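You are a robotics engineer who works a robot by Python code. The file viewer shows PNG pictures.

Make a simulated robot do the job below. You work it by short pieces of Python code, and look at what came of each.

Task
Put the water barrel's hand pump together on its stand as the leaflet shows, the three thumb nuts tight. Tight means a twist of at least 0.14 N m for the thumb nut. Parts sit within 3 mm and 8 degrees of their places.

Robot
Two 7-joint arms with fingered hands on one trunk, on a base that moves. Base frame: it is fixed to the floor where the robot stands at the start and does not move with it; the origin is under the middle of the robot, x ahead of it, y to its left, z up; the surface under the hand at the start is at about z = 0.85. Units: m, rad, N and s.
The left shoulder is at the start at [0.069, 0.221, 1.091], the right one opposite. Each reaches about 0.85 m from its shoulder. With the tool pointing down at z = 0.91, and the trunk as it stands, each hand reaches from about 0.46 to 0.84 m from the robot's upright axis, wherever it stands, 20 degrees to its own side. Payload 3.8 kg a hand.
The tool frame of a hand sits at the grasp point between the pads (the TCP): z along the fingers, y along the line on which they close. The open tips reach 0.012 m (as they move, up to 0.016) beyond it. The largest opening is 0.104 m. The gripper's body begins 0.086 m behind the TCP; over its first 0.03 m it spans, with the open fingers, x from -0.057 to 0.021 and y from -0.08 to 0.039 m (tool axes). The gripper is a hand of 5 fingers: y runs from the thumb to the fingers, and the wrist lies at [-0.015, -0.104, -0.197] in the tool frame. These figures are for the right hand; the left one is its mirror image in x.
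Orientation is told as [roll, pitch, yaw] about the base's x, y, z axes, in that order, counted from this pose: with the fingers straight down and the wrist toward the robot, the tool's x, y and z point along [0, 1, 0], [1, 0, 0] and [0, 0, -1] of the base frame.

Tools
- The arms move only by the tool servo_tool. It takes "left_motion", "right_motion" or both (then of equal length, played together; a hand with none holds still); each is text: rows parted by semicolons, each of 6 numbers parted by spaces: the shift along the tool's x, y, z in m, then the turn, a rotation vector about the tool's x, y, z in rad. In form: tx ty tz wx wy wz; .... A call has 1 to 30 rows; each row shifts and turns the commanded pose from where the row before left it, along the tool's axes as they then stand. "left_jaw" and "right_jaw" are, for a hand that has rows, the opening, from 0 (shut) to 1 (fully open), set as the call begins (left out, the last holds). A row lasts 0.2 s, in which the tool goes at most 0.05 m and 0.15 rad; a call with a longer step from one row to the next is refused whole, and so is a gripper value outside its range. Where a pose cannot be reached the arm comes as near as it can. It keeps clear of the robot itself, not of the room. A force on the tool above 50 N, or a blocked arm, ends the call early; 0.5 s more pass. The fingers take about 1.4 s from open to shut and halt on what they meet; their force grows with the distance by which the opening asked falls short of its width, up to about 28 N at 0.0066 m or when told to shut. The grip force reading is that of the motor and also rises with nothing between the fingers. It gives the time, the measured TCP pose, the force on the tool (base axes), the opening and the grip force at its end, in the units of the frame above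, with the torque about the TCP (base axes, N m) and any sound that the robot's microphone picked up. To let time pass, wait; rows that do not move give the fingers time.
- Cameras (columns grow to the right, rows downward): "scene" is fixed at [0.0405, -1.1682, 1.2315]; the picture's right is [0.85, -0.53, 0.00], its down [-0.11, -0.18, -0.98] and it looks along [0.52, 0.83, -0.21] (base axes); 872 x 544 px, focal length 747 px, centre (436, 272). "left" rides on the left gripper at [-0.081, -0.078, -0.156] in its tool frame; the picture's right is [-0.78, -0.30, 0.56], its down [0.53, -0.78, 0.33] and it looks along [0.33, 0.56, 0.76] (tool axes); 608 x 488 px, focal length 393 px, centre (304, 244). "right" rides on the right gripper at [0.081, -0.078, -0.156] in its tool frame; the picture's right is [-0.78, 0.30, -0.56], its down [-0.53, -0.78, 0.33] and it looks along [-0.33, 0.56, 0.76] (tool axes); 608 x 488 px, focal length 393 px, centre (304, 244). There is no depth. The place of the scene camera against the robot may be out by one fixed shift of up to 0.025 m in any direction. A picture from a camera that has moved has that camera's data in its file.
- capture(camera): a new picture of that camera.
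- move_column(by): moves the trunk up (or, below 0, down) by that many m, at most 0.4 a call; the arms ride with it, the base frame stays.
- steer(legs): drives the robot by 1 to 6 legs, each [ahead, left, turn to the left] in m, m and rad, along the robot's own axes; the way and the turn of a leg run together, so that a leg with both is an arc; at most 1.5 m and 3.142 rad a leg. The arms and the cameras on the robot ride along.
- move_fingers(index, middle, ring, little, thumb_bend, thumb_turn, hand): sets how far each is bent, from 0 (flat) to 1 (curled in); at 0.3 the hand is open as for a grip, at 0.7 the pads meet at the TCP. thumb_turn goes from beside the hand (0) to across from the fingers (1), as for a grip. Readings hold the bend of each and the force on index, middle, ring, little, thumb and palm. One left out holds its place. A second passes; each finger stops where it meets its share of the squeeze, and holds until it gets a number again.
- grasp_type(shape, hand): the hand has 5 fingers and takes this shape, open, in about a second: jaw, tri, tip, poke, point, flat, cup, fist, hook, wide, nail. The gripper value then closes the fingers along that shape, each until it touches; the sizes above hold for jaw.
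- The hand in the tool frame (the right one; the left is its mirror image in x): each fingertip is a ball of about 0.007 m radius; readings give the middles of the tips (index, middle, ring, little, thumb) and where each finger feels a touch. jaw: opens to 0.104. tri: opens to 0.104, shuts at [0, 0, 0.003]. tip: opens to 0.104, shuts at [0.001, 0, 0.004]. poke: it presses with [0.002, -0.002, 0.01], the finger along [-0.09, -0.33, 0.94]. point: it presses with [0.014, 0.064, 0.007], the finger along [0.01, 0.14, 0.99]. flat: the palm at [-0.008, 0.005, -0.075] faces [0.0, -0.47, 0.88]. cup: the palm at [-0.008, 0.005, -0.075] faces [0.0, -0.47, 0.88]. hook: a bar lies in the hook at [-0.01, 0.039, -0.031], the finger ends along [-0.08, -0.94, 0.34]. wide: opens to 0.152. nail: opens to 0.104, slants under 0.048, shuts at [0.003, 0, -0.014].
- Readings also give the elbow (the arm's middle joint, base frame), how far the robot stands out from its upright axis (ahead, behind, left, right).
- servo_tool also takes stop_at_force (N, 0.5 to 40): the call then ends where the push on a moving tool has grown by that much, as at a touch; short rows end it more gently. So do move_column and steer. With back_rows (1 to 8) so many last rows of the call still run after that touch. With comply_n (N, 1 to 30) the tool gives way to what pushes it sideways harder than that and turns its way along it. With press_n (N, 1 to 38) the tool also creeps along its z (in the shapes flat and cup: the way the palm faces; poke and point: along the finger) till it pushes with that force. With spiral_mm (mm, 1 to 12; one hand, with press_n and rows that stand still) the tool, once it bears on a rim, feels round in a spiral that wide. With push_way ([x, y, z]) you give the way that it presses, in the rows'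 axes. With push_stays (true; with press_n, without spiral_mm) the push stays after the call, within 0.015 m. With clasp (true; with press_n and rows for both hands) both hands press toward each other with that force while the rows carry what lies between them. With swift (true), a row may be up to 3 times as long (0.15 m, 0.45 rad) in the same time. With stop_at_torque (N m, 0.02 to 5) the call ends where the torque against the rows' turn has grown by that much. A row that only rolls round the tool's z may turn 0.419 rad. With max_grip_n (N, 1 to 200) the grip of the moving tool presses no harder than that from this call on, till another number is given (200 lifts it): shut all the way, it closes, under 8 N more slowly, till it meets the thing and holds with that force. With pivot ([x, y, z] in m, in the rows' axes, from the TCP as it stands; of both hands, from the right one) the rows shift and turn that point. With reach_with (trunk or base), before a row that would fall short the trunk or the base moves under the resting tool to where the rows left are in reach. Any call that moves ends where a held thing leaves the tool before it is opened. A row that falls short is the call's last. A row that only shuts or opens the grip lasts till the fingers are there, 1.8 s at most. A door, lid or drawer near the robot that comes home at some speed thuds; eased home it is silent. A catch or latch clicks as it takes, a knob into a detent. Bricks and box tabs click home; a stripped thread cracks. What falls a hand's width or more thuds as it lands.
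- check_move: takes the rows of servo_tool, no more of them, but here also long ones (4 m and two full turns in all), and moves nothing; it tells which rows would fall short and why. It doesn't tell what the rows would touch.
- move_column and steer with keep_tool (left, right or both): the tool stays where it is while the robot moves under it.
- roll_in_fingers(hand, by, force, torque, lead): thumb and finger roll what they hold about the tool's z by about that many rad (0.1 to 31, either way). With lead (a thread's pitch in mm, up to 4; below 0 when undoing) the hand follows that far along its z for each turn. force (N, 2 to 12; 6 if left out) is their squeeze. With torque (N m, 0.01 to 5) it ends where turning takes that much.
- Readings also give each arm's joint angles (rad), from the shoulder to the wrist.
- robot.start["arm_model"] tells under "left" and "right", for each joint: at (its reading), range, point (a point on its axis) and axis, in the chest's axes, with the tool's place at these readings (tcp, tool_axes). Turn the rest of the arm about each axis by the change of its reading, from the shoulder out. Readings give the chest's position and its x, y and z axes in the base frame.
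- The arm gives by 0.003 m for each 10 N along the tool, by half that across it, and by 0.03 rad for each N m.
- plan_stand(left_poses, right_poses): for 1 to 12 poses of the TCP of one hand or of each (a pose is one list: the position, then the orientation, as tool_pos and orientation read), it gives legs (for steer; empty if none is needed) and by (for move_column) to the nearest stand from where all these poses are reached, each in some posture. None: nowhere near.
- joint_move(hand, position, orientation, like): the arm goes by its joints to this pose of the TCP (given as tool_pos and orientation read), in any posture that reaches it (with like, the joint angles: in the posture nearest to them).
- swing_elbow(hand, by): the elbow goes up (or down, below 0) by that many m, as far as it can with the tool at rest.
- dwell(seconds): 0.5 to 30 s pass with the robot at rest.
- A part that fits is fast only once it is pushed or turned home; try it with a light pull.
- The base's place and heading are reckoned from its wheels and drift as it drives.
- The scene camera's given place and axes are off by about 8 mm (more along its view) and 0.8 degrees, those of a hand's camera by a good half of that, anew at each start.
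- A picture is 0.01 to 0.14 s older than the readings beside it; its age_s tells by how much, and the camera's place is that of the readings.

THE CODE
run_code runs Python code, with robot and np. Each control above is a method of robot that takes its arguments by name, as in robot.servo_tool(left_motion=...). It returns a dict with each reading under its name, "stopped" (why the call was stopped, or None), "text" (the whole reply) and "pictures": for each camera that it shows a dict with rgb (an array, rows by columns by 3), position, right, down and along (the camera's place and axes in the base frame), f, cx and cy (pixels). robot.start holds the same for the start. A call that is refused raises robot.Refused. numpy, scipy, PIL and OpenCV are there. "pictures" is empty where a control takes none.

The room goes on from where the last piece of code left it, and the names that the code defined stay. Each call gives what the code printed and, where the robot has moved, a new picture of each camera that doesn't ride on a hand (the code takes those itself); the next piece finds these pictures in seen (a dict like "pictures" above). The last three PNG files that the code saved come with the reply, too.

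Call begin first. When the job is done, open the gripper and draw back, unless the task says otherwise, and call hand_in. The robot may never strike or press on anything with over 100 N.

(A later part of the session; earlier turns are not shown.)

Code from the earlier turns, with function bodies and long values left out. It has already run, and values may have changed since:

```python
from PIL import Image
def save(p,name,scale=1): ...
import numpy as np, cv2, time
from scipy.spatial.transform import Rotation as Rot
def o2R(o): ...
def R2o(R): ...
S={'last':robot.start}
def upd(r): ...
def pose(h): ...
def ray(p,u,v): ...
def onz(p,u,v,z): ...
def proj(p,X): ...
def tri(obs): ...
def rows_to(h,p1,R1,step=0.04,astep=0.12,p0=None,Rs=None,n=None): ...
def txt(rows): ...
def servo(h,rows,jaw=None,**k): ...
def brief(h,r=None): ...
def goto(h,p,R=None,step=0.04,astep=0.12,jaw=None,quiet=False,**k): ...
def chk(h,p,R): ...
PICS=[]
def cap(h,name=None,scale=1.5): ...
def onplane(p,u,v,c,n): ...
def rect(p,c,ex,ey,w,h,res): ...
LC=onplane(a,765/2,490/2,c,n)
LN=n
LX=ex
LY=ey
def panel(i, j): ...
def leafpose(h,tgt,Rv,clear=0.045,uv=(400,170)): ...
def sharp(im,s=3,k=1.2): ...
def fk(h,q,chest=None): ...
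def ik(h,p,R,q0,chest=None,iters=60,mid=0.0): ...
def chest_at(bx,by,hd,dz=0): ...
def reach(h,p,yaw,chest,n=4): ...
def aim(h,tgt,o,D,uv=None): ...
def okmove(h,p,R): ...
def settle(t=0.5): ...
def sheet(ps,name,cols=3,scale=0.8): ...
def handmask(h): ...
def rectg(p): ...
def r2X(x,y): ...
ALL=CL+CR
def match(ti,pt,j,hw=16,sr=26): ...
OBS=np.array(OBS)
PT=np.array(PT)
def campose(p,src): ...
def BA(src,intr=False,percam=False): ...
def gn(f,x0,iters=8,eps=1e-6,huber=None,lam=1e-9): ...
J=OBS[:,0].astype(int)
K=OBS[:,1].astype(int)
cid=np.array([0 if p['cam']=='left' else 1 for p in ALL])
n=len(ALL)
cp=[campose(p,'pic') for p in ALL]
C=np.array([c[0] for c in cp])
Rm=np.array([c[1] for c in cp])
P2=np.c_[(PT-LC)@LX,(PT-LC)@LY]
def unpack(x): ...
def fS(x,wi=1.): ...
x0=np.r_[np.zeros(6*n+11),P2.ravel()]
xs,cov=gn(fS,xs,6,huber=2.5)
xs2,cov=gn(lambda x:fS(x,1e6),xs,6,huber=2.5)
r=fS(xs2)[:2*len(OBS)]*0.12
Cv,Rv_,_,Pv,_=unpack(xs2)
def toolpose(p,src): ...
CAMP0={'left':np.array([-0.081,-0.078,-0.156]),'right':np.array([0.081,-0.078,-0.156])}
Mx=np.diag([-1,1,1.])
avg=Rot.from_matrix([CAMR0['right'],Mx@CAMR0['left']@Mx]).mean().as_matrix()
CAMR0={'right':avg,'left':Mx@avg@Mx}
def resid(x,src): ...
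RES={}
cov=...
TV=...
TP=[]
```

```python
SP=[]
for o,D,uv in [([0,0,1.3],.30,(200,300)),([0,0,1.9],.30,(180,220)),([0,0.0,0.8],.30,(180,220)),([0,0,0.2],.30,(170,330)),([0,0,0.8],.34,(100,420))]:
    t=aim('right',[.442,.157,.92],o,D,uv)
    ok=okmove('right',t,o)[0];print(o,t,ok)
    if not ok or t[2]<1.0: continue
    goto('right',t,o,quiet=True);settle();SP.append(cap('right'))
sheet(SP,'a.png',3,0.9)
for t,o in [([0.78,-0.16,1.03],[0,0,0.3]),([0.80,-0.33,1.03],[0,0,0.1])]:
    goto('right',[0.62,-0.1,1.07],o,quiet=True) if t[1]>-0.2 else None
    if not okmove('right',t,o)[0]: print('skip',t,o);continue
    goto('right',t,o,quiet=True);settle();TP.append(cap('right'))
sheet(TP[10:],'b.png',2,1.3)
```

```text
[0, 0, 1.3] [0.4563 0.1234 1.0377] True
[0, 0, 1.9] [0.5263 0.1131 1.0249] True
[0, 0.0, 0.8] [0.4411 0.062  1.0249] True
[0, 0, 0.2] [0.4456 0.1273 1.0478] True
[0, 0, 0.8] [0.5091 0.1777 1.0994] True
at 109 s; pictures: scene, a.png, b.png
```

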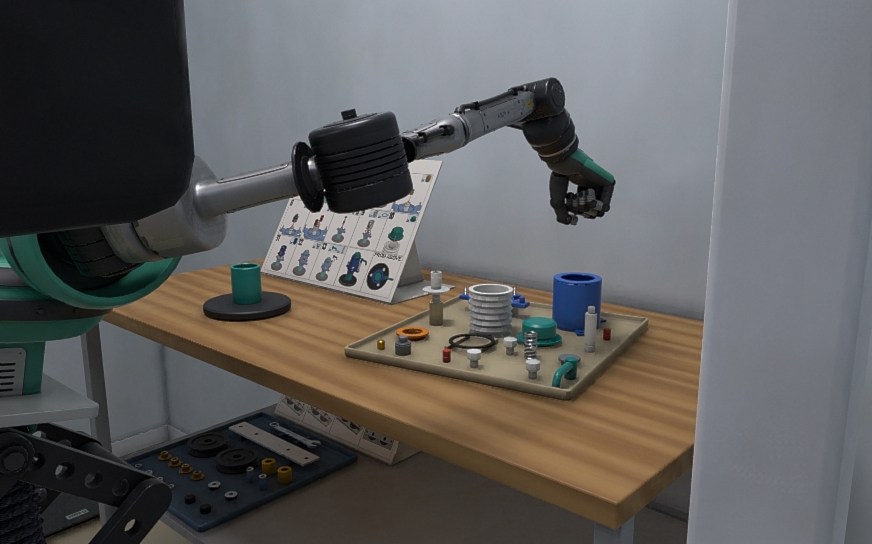

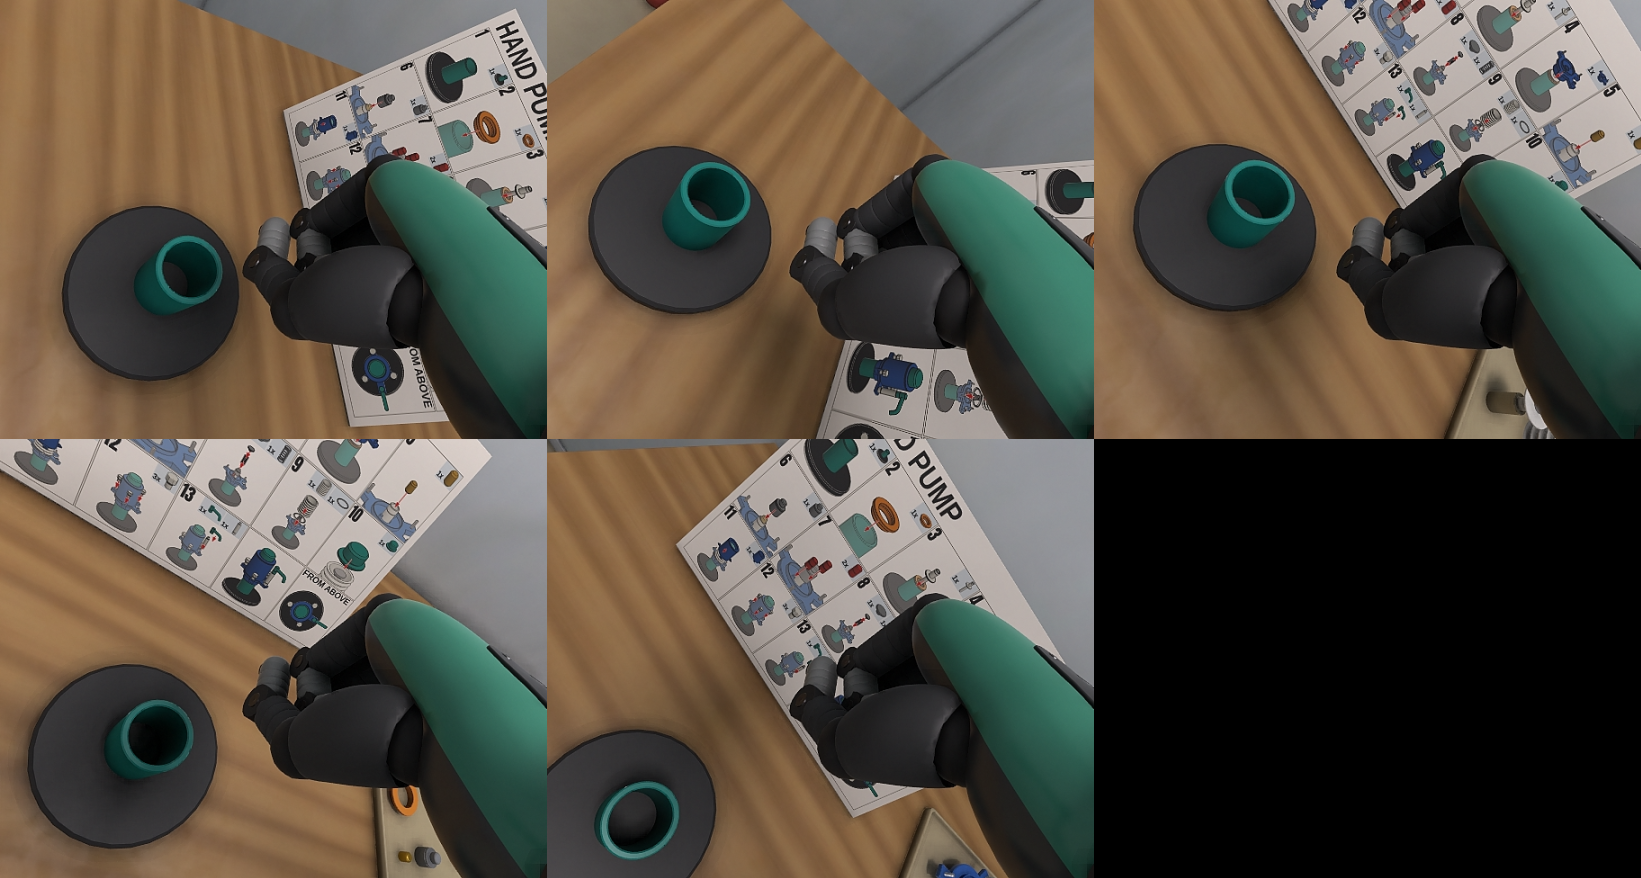

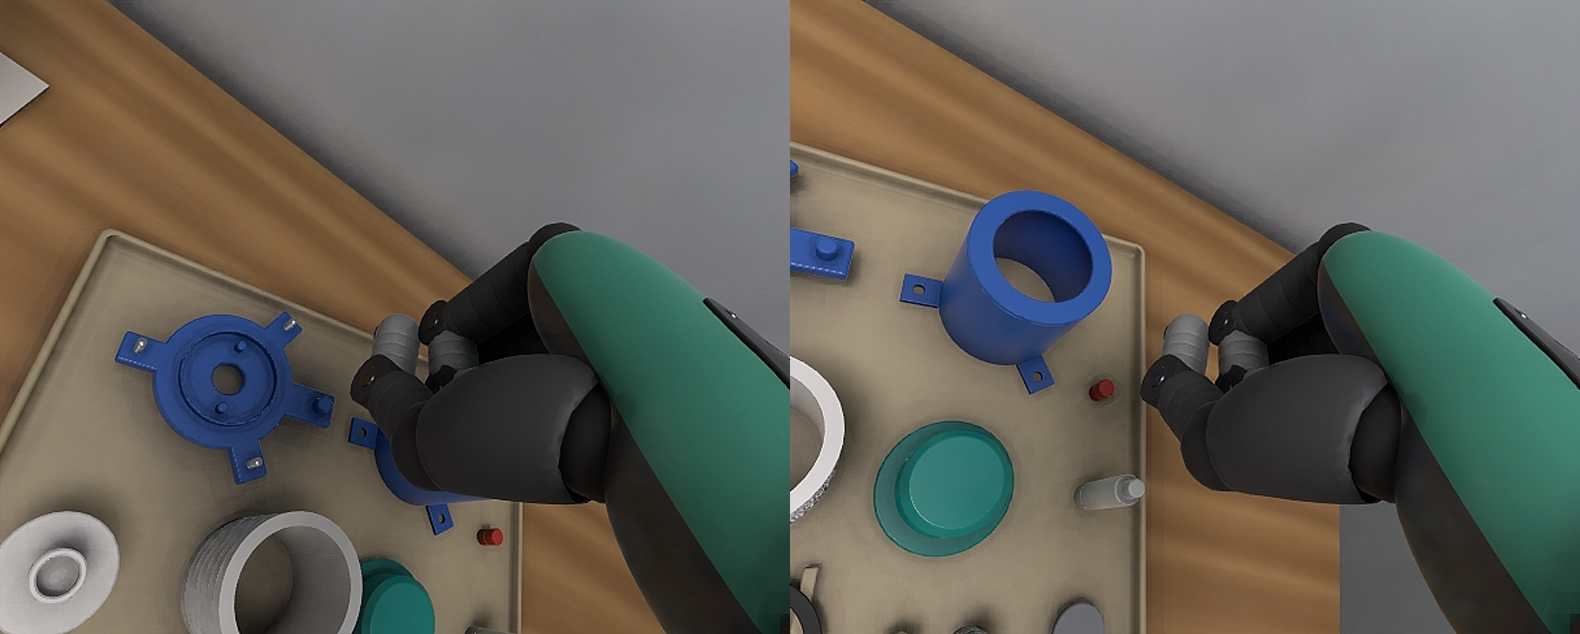

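```python
MOUNT={'left':np.array([-0.3,0.3,-4.5,-4.4,0.9,11.2])/1000,'right':np.array([0.8,4.7,2.9,0.5,-4.1,6.4])/1000}
def toolavg(p):
    if '_t' not in p:
        a_,Ra=toolpose(p,'pic');b_,Rb=toolpose(p,'tool')
        if np.linalg.norm(a_-b_)>0.004: p['_t']=(a_,Ra)
        else: p['_t']=((a_+b_)/2,Rot.from_matrix([Ra,Rb]).mean().as_matrix())
    return p['_t']
def tooltrue(p,d=None):
    t,R=toolavg(p);d=p.get('d',np.zeros(6)) if d is None else d
    return t+d[:3],Rot.from_rotvec(d[3:]).as_matrix()@R
def camof(p,d=None,m=None):
    h=p['cam']
    if h=='scene':
        d=SCN if d is None else d
        return np.array(p['position'])+d[:3],Rot.from_rotvec(d[3:]).as_matrix()@np.array([p['right'],p['down'],p['along']]).T
    t,R=tooltrue(p,d);m=MOUNT[h] if m is None else m
    return t+R@(CAMP0[h]+m[:3]),R@CAMR0[h]@Rot.from_rotvec(m[3:]).as_matrix()
SCN=np.zeros(6)
def pj(p,X,c=None):
    C_,R=camof(p) if c is None else c
    Y=(np.asarray(X,float)-C_)@R
    return Y[...,:2]/Y[...,2:]*p['f']+[p['cx']-.5,p['cy']-.5]
def ry(p,u,v):
    C_,R=camof(p);d=R@np.array([(u-p['cx']+.5)/p['f'],(v-p['cy']+.5)/p['f'],1]);return C_,d/np.linalg.norm(d)
def oz(p,u,v,z):
    o,d=ry(p,u,v);return o+d*(z-o[2])/d[2]
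def tr(obs):
    A=np.zeros((3,3));b=np.zeros(3)
    for p,u,v in obs:
        o,d=ry(p,u,v);M=np.eye(3)-np.outer(d,d);A+=M;b+=M@o
    X=np.linalg.solve(A,b)
    return X,np.round([np.linalg.norm(pj(p,X)-[u,v]) for p,u,v in obs],1)
off={1:(730,0),2:(0,586),3:(730,586),4:(0,0),5:(730,0),6:(0,586),7:(730,586),8:(0,0),9:(730,0),10:(0,0),11:(790,0)}
def T(i,u,v):
    s=1.3 if i>=10 else 1.2;return (TP[i],(u-off[i][0]+.5)/s-.5,(v-off[i][1]+.5)/s-.5)
CK={'orange':[(2,182,928),(3,869,834),(7,812,891)],'tube':[(2,151,755),(3,934,673),(7,970,795)],'tubefl':[(2,141,785),(3,920,702),(7,954,815)],
'bellows':[(2,279,749),(3,1052,757),(4,106,186),(5,910,106)],'housing':[(2,337,625),(3,1174,725),(4,316,142),(5,1105,163)],
'button':[(2,345,772),(3,1112,838),(4,231,286),(5,973,243)],'oring':[(2,299,879),(3,1005,884),(5,800,224),(7,894,1036)],
'brass':[(2,216,1034),(3,810,927),(8,215,297)],'grey':[(2,272,1002),(3,881,942),(8,211,350)],'red1':[(3,987,978),(6,250,877),(8,190,468)],
'red2':[(2,375,715),(4,341,267),(7,1163,1127)],'nut1':[(3,1044,994),(4,89,520),(6,269,932)],'nut2':[(2,367,856),(4,174,391),(5,876,293)],
'nut3':[(4,245,541),(5,855,458),(6,307,1053)],'plate':[(4,297,430),(5,967,398),(9,1228,500)],'spring':[(4,230,405),(5,915,325),(2,405,838)],
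'riser':[(2,433,745),(11,1136,488)],'spout':[(4,317,507),(5,944,473),(6,359,1100)],'base':[(2,143,667),(4,84,77),(10,228,379),(1,1015,297)]}
X0={}
for k,v in CK.items():
    X0[k],e=tr([T(*c) for c in v]);print(k.ljust(8),X0[k],e)
X0['stand'],e=tr([(SP[0],189/.9,269/.9),(SP[1],(715-547)/.9,194/.9),(SP[2],(1260-1094)/.9,191/.9),(SP[3],159/.9,(734-439)/.9),(SP[4],(639-547)/.9,(819-439)/.9)]);print(X0['stand'],e)
```

```text
orange   [ 0.6111 -0.1669  0.8649] [1.  1.6 1.8]
tube     [ 0.6848 -0.122   0.9455] [2.8 1.6 2.2]
tubefl   [ 0.6834 -0.122   0.9157] [1.  1.5 0.9]
bellows  [ 0.7343 -0.2062  0.929 ] [1.1 1.2 1.2 1. ]
housing  [ 0.8794 -0.2526  0.9382] [1.  0.1 0.6 0.7]
button   [ 0.7707 -0.2907  0.8847] [1.2 1.7 1.6 1.4]
oring    [ 0.6651 -0.2563  0.8636] [1.1 1.  0.9 2.5]
brass    [ 0.5404 -0.1944  0.8708] [2.1 0.6 1.6]
grey     [ 0.5604 -0.2287  0.8801] [2.8 0.7 2.5]
red1     [ 0.595  -0.2946  0.8728] [0.8 1.  2. ]
red2     [ 0.8701 -0.3392  0.8713] [0.5 0.7 1.1]
nut1     [ 0.6175 -0.335   0.8752] [1.  2.5 0.8]
nut2     [ 0.6953 -0.3165  0.8784] [0.5 1.6 1.2]
nut3     [ 0.6606 -0.4136  0.8771] [1.7 2.8 1.6]
plate    [ 0.7385 -0.3994  0.8661] [1.8 1.8 1. ]
spring   [ 0.7089 -0.3463  0.8977] [2.7 1.4 2.6]
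riser    [ 0.8066 -0.3678  0.9247] [0.2 0.4]
spout    [ 0.7052 -0.4404  0.8798] [1.5 2.9 1.6]
base     [ 0.805  -0.1141  0.8813] [1.5 1.1 0.5 0.2]
[0.4421 0.1586 0.9323] [0.9 1.9 0.8 3.7 1.4]
at 109 s; pictures: none, as the robot has not moved
```

```python
from scipy.ndimage import map_coordinates
def lab(p):
    if '_l' not in p:
        im=cv2.GaussianBlur(p['rgb'].astype(np.float32),(0,0),0.7)
        p['_l']=im
    return p['_l']
def ppts(prim,g,cam,ang=None):
    """3D points and tangents of a primitive; g(name)->value, 'x','y' the axis"""
    kind=prim[0];c=np.array([g('x'),g('y')]);r=g(prim[1])
    az=np.arctan2(cam[1]-c[1],cam[0]-c[0]);D=np.linalg.norm(cam[:2]-c);be=np.arccos(min(1,r/D))
    if kind=='side':
        z=np.linspace(g(prim[2]),g(prim[3]),prim[4] if len(prim)>4 else 8)
        P=np.array([[c[0]+r*np.cos(az+s*be),c[1]+r*np.sin(az+s*be),zz] for s in(1,-1) for zz in z]);return P,np.tile([0,0,1.],(len(P),1))
    n=prim[3] if len(prim)>3 else 24
    if kind=='all': a=np.arange(n)*2*np.pi/n
    elif kind=='near': a=az+np.linspace(-be,be,n//2+2)[1:-1]
    elif kind=='far': a=az+np.linspace(be,2*np.pi-be,n//2+2)[1:-1]
    P=np.c_[c[0]+r*np.cos(a),c[1]+r*np.sin(a),np.full(len(a),g(prim[2]))]
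    return P,np.c_[-np.sin(a),np.cos(a),0*a]
def edges(p,P,Tg,k,thr=6,mask=None):
    uv=pj(p,P);t=pj(p,P+Tg*1e-4)-uv;t/=np.linalg.norm(t,axis=1)[:,None]+1e-12;nr=np.c_[t[:,1],-t[:,0]]
    s=np.arange(-k-1,k+1.01,0.25);im=lab(p);H,W=im.shape[:2]
    prof=0
    for o in(-0.7,0,0.7):
        Q=uv[:,None]+nr[:,None]*s[None,:,None]+t[:,None]*o
        prof=prof+np.stack([map_coordinates(im[...,c],[Q[...,1],Q[...,0]],order=1,mode='nearest') for c in range(3)],-1)/3
    gr=np.linalg.norm(prof[:,4:]-prof[:,:-4],axis=-1);ss=s[2:-2]
    wg=gr*np.exp(-0.5*(ss/(1.2*k))**2);i=wg.argmax(1);ar=np.arange(len(P))
    # climb to the true peak
    for _ in range(3):
        i=np.clip(i,1,len(ss)-2);i=i+np.argmax(np.c_[gr[ar,i-1],gr[ar,i],gr[ar,i+1]],1)-1
    ok=(i>0)&(i<len(ss)-1)&(gr[ar,i]>thr);i=np.clip(i,1,len(ss)-2)
    den=gr[ar,i-1]-2*gr[ar,i]+gr[ar,i+1];d=ss[i]+0.125*(gr[ar,i-1]-gr[ar,i+1])/np.minimum(den,-1e-6)
    E=uv+nr*np.clip(d,-k-1,k+1)[:,None]
    ok&=(E[:,0]>2)&(E[:,0]<W-3)&(E[:,1]>2)&(E[:,1]<H-3)&((P-camof(p)[0])@camof(p)[1][:,2]>0.05)
    m=p.get('mask') if mask is None else mask
    if m is not None: ok&=m[np.clip(E[:,1],0,H-1).astype(int),np.clip(E[:,0],0,W-1).astype(int)]>0
    return E,nr,ok
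def getter(part):
    v=part['v']
    def g(n):
        if not isinstance(n,str): return n
        return v[n] if n in v else eval(n,{},{**G,**v})
    return g
G={'zt':0.856}
def fit(parts,pics,ks=(3,2,1.5),free=None,pose_free=True,mount=None,prior=None,gfree=(),sig=0.5,verbose=True):
    names=[(k,n) for k,pt in parts.items() for n in (pt['v'] if free is None else free) if n in pt['v']]
    for k_ in ks:
        M=[]
        for j,p in enumerate(pics):
            cam=camof(p)[0]
            for k,pt in parts.items():
                if p['id'] in pt.get('skip',()): continue
                for pr in pt['prims']:
                    P,Tg=ppts(pr,getter(pt),cam);E,nr,ok=edges(p,P,Tg,k_)
                    if ok.any(): M.append((j,k,pr,cam,E[ok],nr[ok],ok))
        for it in range(3):
            nv=len(names);ng=len(gfree);N=nv+ng+6*len(pics)+6;H=np.zeros((N,N));b=np.zeros(N);allr=[]
            cams=[]
            for p in pics:
                sc=p['cam']=='scene';d0=p.get('d',np.zeros(6));c0=camof(p)
                cd=[camof(p,d0+1e-6*e) for e in np.eye(6)] if pose_free and not sc else None
                cm=[camof(p,None,MOUNT[p['cam']]+1e-6*e) for e in np.eye(6)] if mount is not None and p['cam']==mount[0] else None
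                cams.append((c0,cd,cm))
            for j,k,pr,cam,E,nr,ok in M:
                p=pics[j];pt=parts[k];g=getter(pt);c0,cd,cm=cams[j]
                P=ppts(pr,g,cam)[0][ok];rf=lambda P,c:((pj(p,P,c)-E)*nr).sum(1);r=rf(P,c0);idx=[];cols=[]
                for i,(kk,n) in enumerate(names):
                    if kk!=k: continue
                    pt['v'][n]+=1e-6;cols.append((rf(ppts(pr,g,cam)[0][ok],c0)-r)/1e-6);pt['v'][n]-=1e-6;idx.append(i)
                for i,n in enumerate(gfree):
                    G[n]+=1e-6;cols.append((rf(ppts(pr,g,cam)[0][ok],c0)-r)/1e-6);G[n]-=1e-6;idx.append(nv+i)
                if cd: cols+=[(rf(P,c)-r)/1e-6 for c in cd];idx+=list(range(nv+ng+6*j,nv+ng+6*j+6))
                if cm: cols+=[(rf(P,c)-r)/1e-6 for c in cm];idx+=list(range(N-6,N))
                allr.append((j,k,r))
                if not idx: continue
                Jm=np.array(cols).T;w=1/(1+(r/(0.4*k_))**2)**2/sig**2
                H[np.ix_(idx,idx)]+=Jm.T@(Jm*w[:,None]);b[idx]-=Jm.T@(r*w)
            for i in range(nv+ng): H[i,i]+=1/0.003**2
            for (kk,n),(val,sd) in (prior or {}).items():
                i=names.index((kk,n));H[i,i]+=1/sd**2;b[i]-=(parts[kk]['v'][n]-val)/sd**2
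            sd=np.array([.00048]*3+[.0009]*3)
            for j,p in enumerate(pics):
                sl=slice(nv+ng+6*j,nv+ng+6*j+6);H[sl,sl]+=np.diag(1/sd**2)
                if pose_free and p['cam']!='scene': b[sl]-=p.get('d',np.zeros(6))/sd**2
            if mount is not None: H[-6:,-6:]+=mount[2];b[-6:]-=mount[2]@(MOUNT[mount[0]]-mount[1])
            else: H[-6:,-6:]+=np.eye(6)
            dx=np.linalg.solve(H,b)
            for i,(k,n) in enumerate(names): parts[k]['v'][n]+=dx[i]
            for i,n in enumerate(gfree): G[n]+=dx[nv+i]
            if pose_free:
                for j,p in enumerate(pics):
                    if p['cam']!='scene': p['d']=p.get('d',np.zeros(6))+dx[nv+ng+6*j:nv+ng+6*j+6]
            if mount is not None: MOUNT[mount[0]]=MOUNT[mount[0]]+dx[-6:]
    cov=np.linalg.inv(H);sdv=np.sqrt(np.diag(cov))
    if verbose:
        for k,pt in parts.items():
            rr=np.concatenate([r for j,kk,r in allr if kk==k] or [np.zeros(1)])
            print(k.ljust(8),' '.join('%s=%.1f'%(n,1000*v)+(('(%.1f)'%(1000*sdv[names.index((k,n))])) if (k,n) in names and verbose>1 else '') for n,v in pt['v'].items()),'| n',len(rr),'med %.2f'%np.median(np.abs(rr)))
    return cov
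def draw(p,parts,X=None,hw=40,sc=5,pts=None,on=True,box=None):
    if box is None:
        u,v=pj(p,X);x0,y0=int(round(u-hw)),int(round(v-hw));w=h=2*hw
    else: x0,y0,w,h=box
    im=np.array(Image.fromarray(p['rgb']).crop((x0,y0,x0+w,y0+h)).resize((int(w*sc),int(h*sc)),Image.BICUBIC))
    def dot(q,col,r=1):
        if np.isfinite(q).all() and np.abs(q).max()<1e4: cv2.circle(im,(int(round((q[0]-x0+.5)*sc-.5)),int(round((q[1]-y0+.5)*sc-.5))),r,col,-1)
    if on:
        for k,pt in (parts or {}).items():
            for pr in pt['prims']:
                for q in pj(p,ppts(pr,getter(pt),camof(p)[0])[0]): dot(q,(255,0,255) )
    if pts is not None:
        for q in pj(p,np.atleast_2d(pts)): dot(q,(0,255,0),2)
    return im
def mk(k,prims,**v):
    return {'v':dict(x=X0[k][0],y=X0[k][1],**v),'prims':prims}
PARTS={
'orange':mk('orange',[('all','r','z',40),('all','ri','z',24)],z=X0['orange'][2],r=.0255,ri=.0155),
'tube':mk('tube',[('all','rf','zf',40),('far','r','z',20),('side','r','z-0.003','z-0.02',5),('all','ri','z',16)],z=X0['tube'][2],zf=X0['tubefl'][2],rf=.0225,r=.009,ri=.006),
'bellows':mk('bellows',[('all','r','z',48),('all','ri','z',40)],z=X0['bellows'][2],r=.031,ri=.025),
'housing':mk('housing',[('far','r','z',48),('all','ri','z',40),('side','r','z-0.004','zt+0.012',14)],z=X0['housing'][2],r=.0365,ri=.025),
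'oring':mk('oring',[('all','r','z',48),('all','ri','z',40)],z=X0['oring'][2],r=.032,ri=.026),
'plate':mk('plate',[('all','r','z',24)],z=X0['plate'][2],r=.014),
'stand':mk('stand',[('far','r','z',48),('all','ri','z',40),('side','r','z-0.004','z-0.05',10),('far','R','zf',60)],z=X0['stand'][2],r=.0255,ri=.021,R=.075,zf=.868),
}
for p in TP+SP: p['mask']=handmask('right')
m0=MOUNT['right'].copy();Hm=np.diag(1/np.array([.001,.002,.0025,.002,.002,.002])**2)
t0=time.time()
cov=fit(PARTS,TP+SP,ks=(4,3,2,1.5,1.2),mount=('right',m0,Hm));print(time.time()-t0)
print(MOUNT['right']*1000,np.sqrt(np.diag(cov))[-6:]*1000)
print(np.array([p['d'] for p in TP+SP])*1000)
sheet([draw(TP[i],PARTS,box=(0,0,400,400),sc=2) for i in(2,3,4,5)],'a.png',2,1)
sheet([draw(p,PARTS,X0['stand'],70,3) for p in SP],'b.png',3,1)
```

```text
orange   x=611.0 y=-167.8 z=864.8 r=26.2 ri=16.7 | n 421 med 0.15
tube     x=683.1 y=-122.6 z=946.3 zf=916.7 rf=22.9 r=8.9 ri=6.6 | n 522 med 0.19
bellows  x=735.5 y=-208.1 z=927.9 r=29.3 ri=29.3 | n 597 med 0.06
housing  x=880.1 y=-254.3 z=938.3 r=39.9 ri=27.8 | n 490 med 0.17
oring    x=665.8 y=-257.6 z=863.4 r=29.1 ri=28.7 | n 630 med 0.37
plate    x=737.7 y=-400.0 z=866.7 r=15.6 | n 152 med 0.28
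stand    x=442.5 y=157.8 z=932.2 r=27.0 ri=22.0 R=79.8 zf=863.0 | n 548 med 0.12
6.021832227706909
[ 0.6246  4.0267  3.2568 -0.5686 -4.5916  6.3085] [0.2864 0.2962 0.9717 0.6571 0.6296 0.6502]
[[ 0.2215 -0.1499 -0.3827  0.5031  0.1613 -0.154 ]
 [ 0.3479 -0.0819  0.0065 -0.3727 -0.3056  0.1684]
 [-0.4367  0.0805 -0.1595 -0.0098  0.09   -0.8759]
 [ 0.4615 -0.4822  0.3095 -0.3987 -0.5242  0.4838]
 [ 0.3129  1.0564 -0.5717  0.2136  0.1209  0.3931]
 [-0.5993 -1.0348  0.1686  0.0157  0.3975 -0.4252]
 [ 0.1128  0.4264  0.2746  0.2558 -0.2071  0.0832]
 [-0.36    0.4289 -0.0221  0.3026  0.3064 -0.0997]
 [ 0.2178 -0.1381  0.6694  0.4024 -0.1621 -0.4968]
 [-0.4664  0.3555 -0.2693 -0.2604  0.3709  0.7143]
 [-0.0943 -0.0002 -0.1222  0.2182 -0.1102  0.2688]
 [ 0.4634 -0.1988  0.0686 -0.1268  0.1496 -0.3165]
 [ 0.0736  0.2542 -0.3634 -0.1124  0.0657 -0.0197]
 [ 0.206  -0.2032 -0.2699 -0.2469  0.0427  0.0279]
 [ 0.3177  0.1893  0.2882  0.0151 -0.1552 -0.1069]
 [-0.6062 -0.1554  0.0665 -0.3966  0.1762  0.2624]
 [-0.1729 -0.3452  0.3082 -0.353   0.2083  0.0683]]
at 109 s; pictures: a.png, b.png
```

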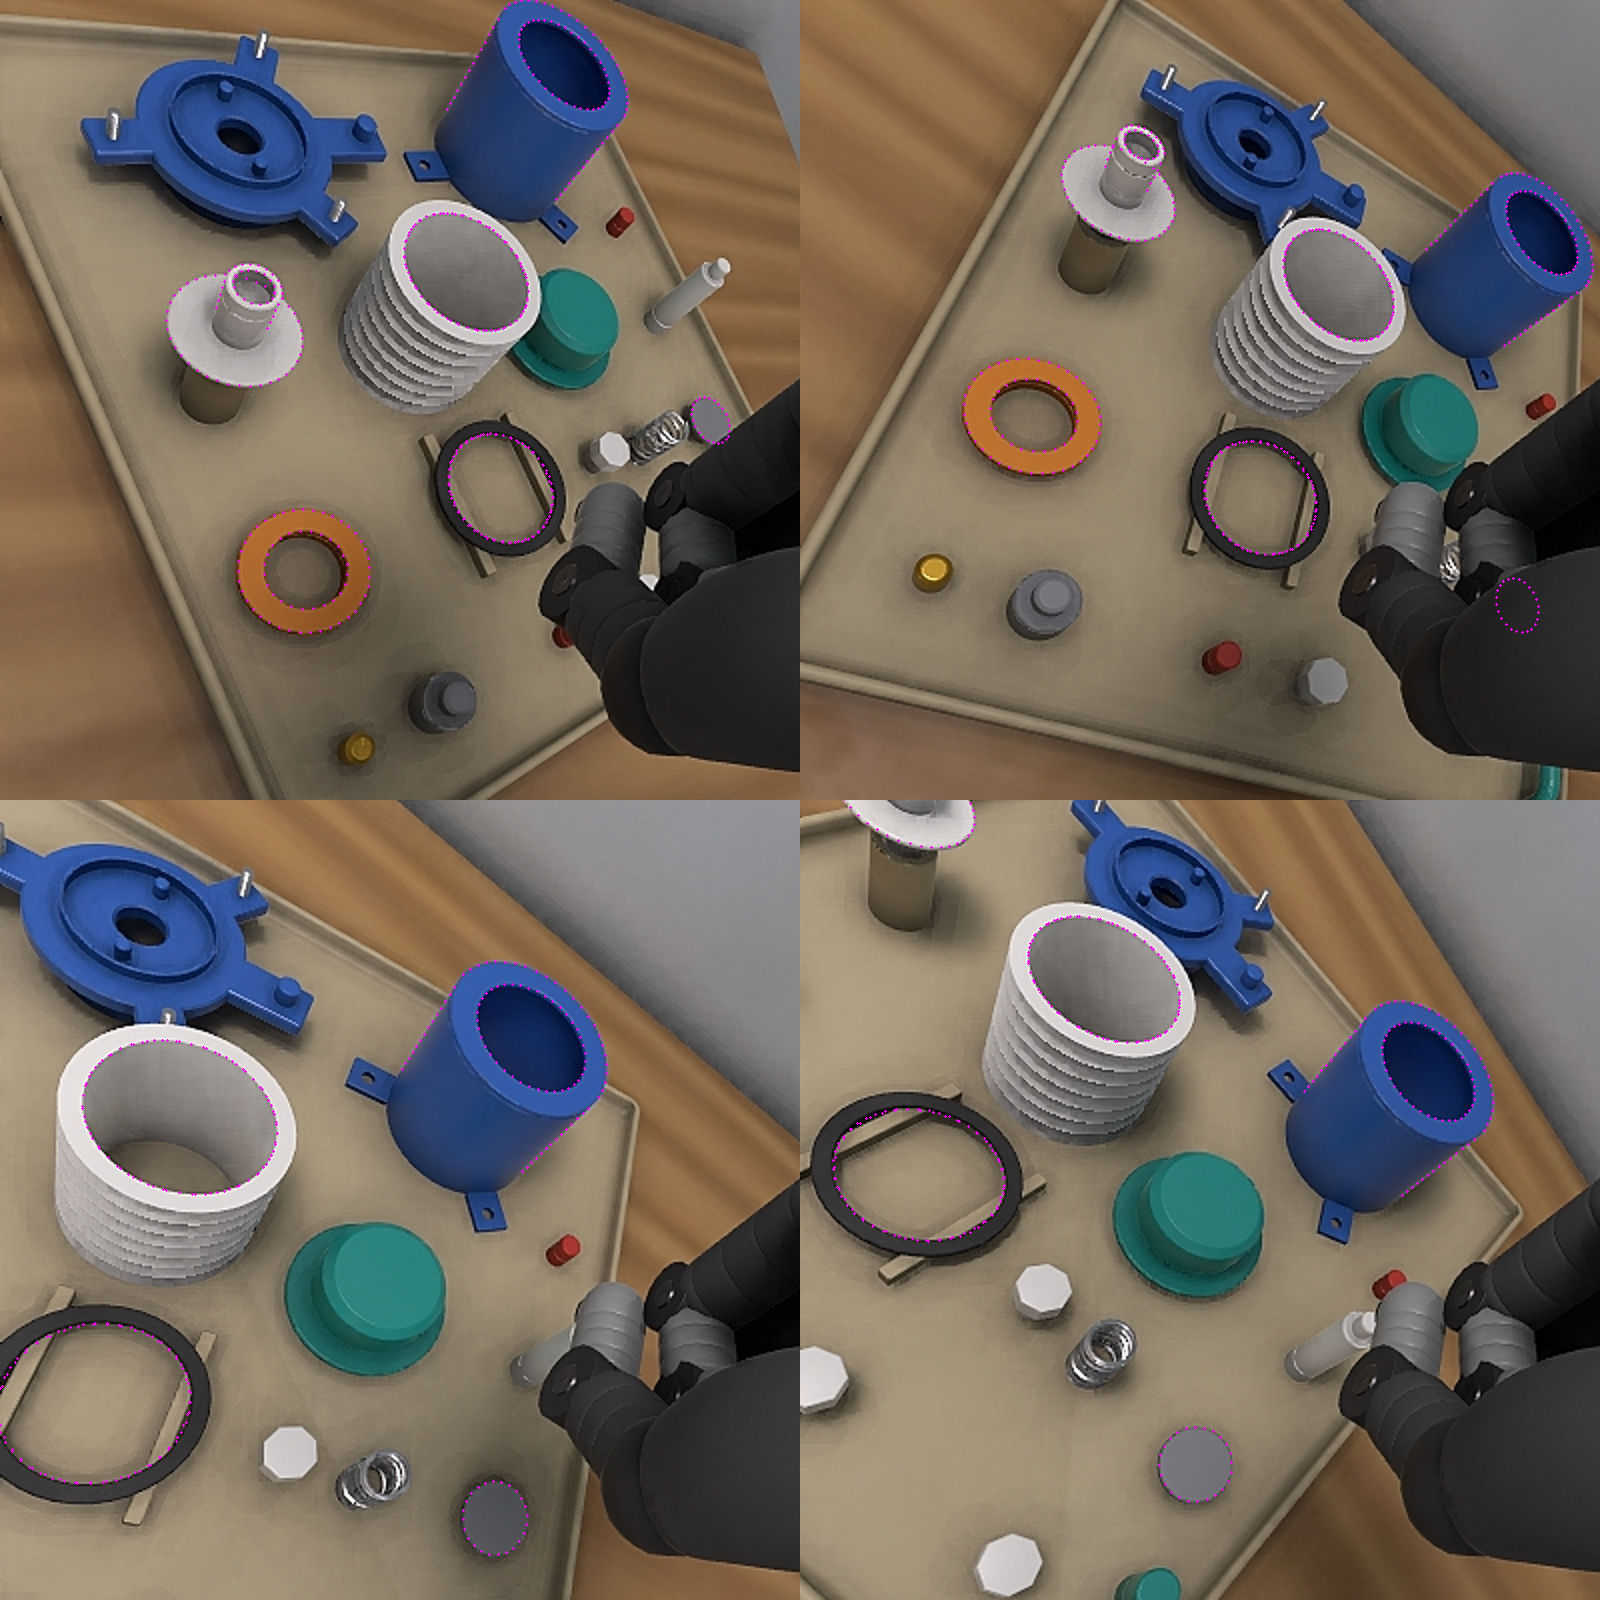

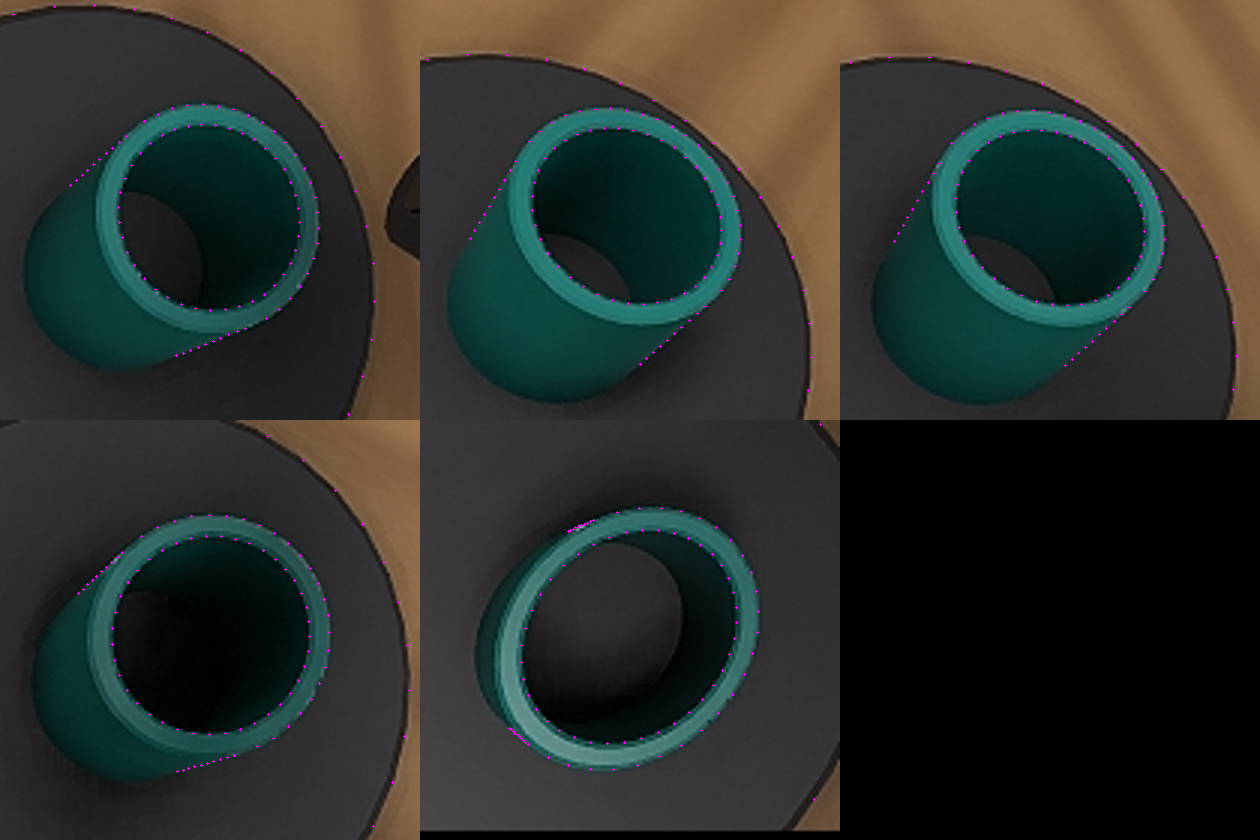

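```python
PARTS['bellows']['v']['r']=.0365
PARTS['oring']['v'].update(r=.036,ri=.0295,zb=.861);PARTS['oring']['prims']=[('far','r','z',48),('near','r','zb',48),('near','ri','z',40),('far','ri','zb',40)]
PARTS['plate']['prims']=[('far','r','z',24),('near','r','z-0.002',24)]
def cyl(k,r,zb='zt',**v): return mk(k,[('far','r','z',16),('side','r','z-0.001',zb,4),('near','r',zb,16)],z=X0[k][2],r=r,**v)
G['zt']=.854
PARTS['brass']=cyl('brass',.006);PARTS['red1']=cyl('red1',.0055);PARTS['red2']=cyl('red2',.0055)
PARTS['grey']=mk('grey',[('all','r2','z',16),('far','r','z1',20),('side','r','z1','zt',4),('near','r','zt',20)],z=X0['grey'][2],z1=.873,r=.0125,r2=.0065)
for k in('nut1','nut2','nut3'): PARTS[k]=mk(k,[('all','r','z',24)],z=X0[k][2],r=.0105)
PARTS['button']=mk('button',[('all','r2','z',32),('far','R','zf',48),('near','R','zf-0.002',48)],z=X0['button'][2],r2=.023,R=.035,zf=.862)
PARTS['riser']=mk('riser',[('side','r','z-0.012','zt+0.002',12),('near','r','zt',16),('far','r2','z',12)],z=X0['riser'][2],r=.0075,r2=.005)
PARTS['spout']=mk('spout',[('far','r','z',16),('near','r','zt',16)],z=X0['spout'][2],r=.008)
PARTS['spring']=mk('spring',[('far','r','z',16),('side','r','z','zt',8),('near','r','zt',16)],z=X0['spring'][2],r=.0095)
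PARTS['base']=mk('base',[('all','ri','z',24),('far','R','z',60)],z=X0['base'][2],ri=.0095,R=.041)
PARTS['housing']['prims'].append(('near','r','zt',24))
cov=fit(PARTS,TP+SP,ks=(3,2,1.5,1.2),mount=('right',m0,Hm),gfree=('zt',));print(G,MOUNT['right']*1000)
def best(k,n=2,pics=None):
    pt=PARTS[k]['v'];X=np.array([pt['x'],pt['y'],pt['z']-0.005]);out=[]
    for p in pics or TP:
        u,v=pj(p,X)
        if 25<u<583 and 25<v<463 and p['mask'][int(v)-15:int(v)+15,int(u)-15:int(u)+15].all(): out.append((np.linalg.norm(camof(p)[0]-X),p))
    out.sort(key=lambda a:a[0]);return [p for d,p in out[:n]],X
ims=[]
for k in('brass','red1','red2','grey','nut1','nut2','plate','spring','riser','spout'):
    ps,X=best(k,3);ims+=[draw(p,{k:PARTS[k]},X,26,5) for p in (ps*3)[:3]]
sheet(ims,'a.png',6,1)
ims=[]
for k in('button','base','oring','orange'):
    ps,X=best(k,3);ims+=[draw(p,{k:PARTS[k]},X,70,3) for p in (ps*3)[:3]]
sheet(ims,'b.png',4,1)
```

```text
orange   x=610.9 y=-167.7 z=864.7 r=26.2 ri=16.7 | n 420 med 0.15
tube     x=683.1 y=-122.5 z=946.1 zf=916.5 rf=22.9 r=8.9 ri=6.6 | n 520 med 0.20
bellows  x=735.5 y=-208.0 z=927.8 r=36.0 ri=29.3 | n 600 med 0.07
housing  x=880.4 y=-254.2 z=938.1 r=39.9 ri=27.8 | n 561 med 0.16
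oring    x=665.7 y=-257.5 z=864.7 r=36.0 ri=29.3 zb=862.5 | n 657 med 0.12
plate    x=738.0 y=-400.4 z=866.7 r=15.1 | n 151 med 0.23
stand    x=442.4 y=157.7 z=932.4 r=27.0 ri=22.0 R=79.8 zf=863.2 | n 549 med 0.12
brass    x=540.3 y=-194.8 z=867.5 r=5.9 | n 142 med 0.12
red1     x=595.4 y=-295.9 z=871.5 r=6.0 | n 102 med 0.10
red2     x=869.2 y=-339.7 z=871.7 r=5.9 | n 111 med 0.11
grey     x=559.4 y=-230.0 z=879.8 z1=872.2 r=12.3 r2=6.4 | n 222 med 0.19
nut1     x=617.0 y=-335.4 z=878.0 r=9.7 | n 115 med 0.19
nut2     x=694.5 y=-317.0 z=878.1 r=9.8 | n 144 med 0.16
nut3     x=660.1 y=-414.4 z=878.2 r=9.7 | n 96 med 0.17
button   x=769.9 y=-291.8 z=889.2 r2=22.8 R=35.9 zf=862.1 | n 430 med 0.15
riser    x=806.1 y=-368.7 z=923.9 r=8.6 r2=4.9 | n 88 med 0.13
spout    x=703.9 y=-441.9 z=881.7 r=8.6 | n 69 med 0.16
spring   x=709.3 y=-347.7 z=892.5 r=9.5 | n 130 med 0.28
base     x=803.9 y=-114.0 z=881.4 ri=9.5 R=40.9 | n 384 med 0.14
{'zt': np.float64(0.8554437004427365)} [ 0.5792  4.0163  3.2168 -0.4754 -4.8605  6.4168]
at 109 s; pictures: a.png, b.png
```

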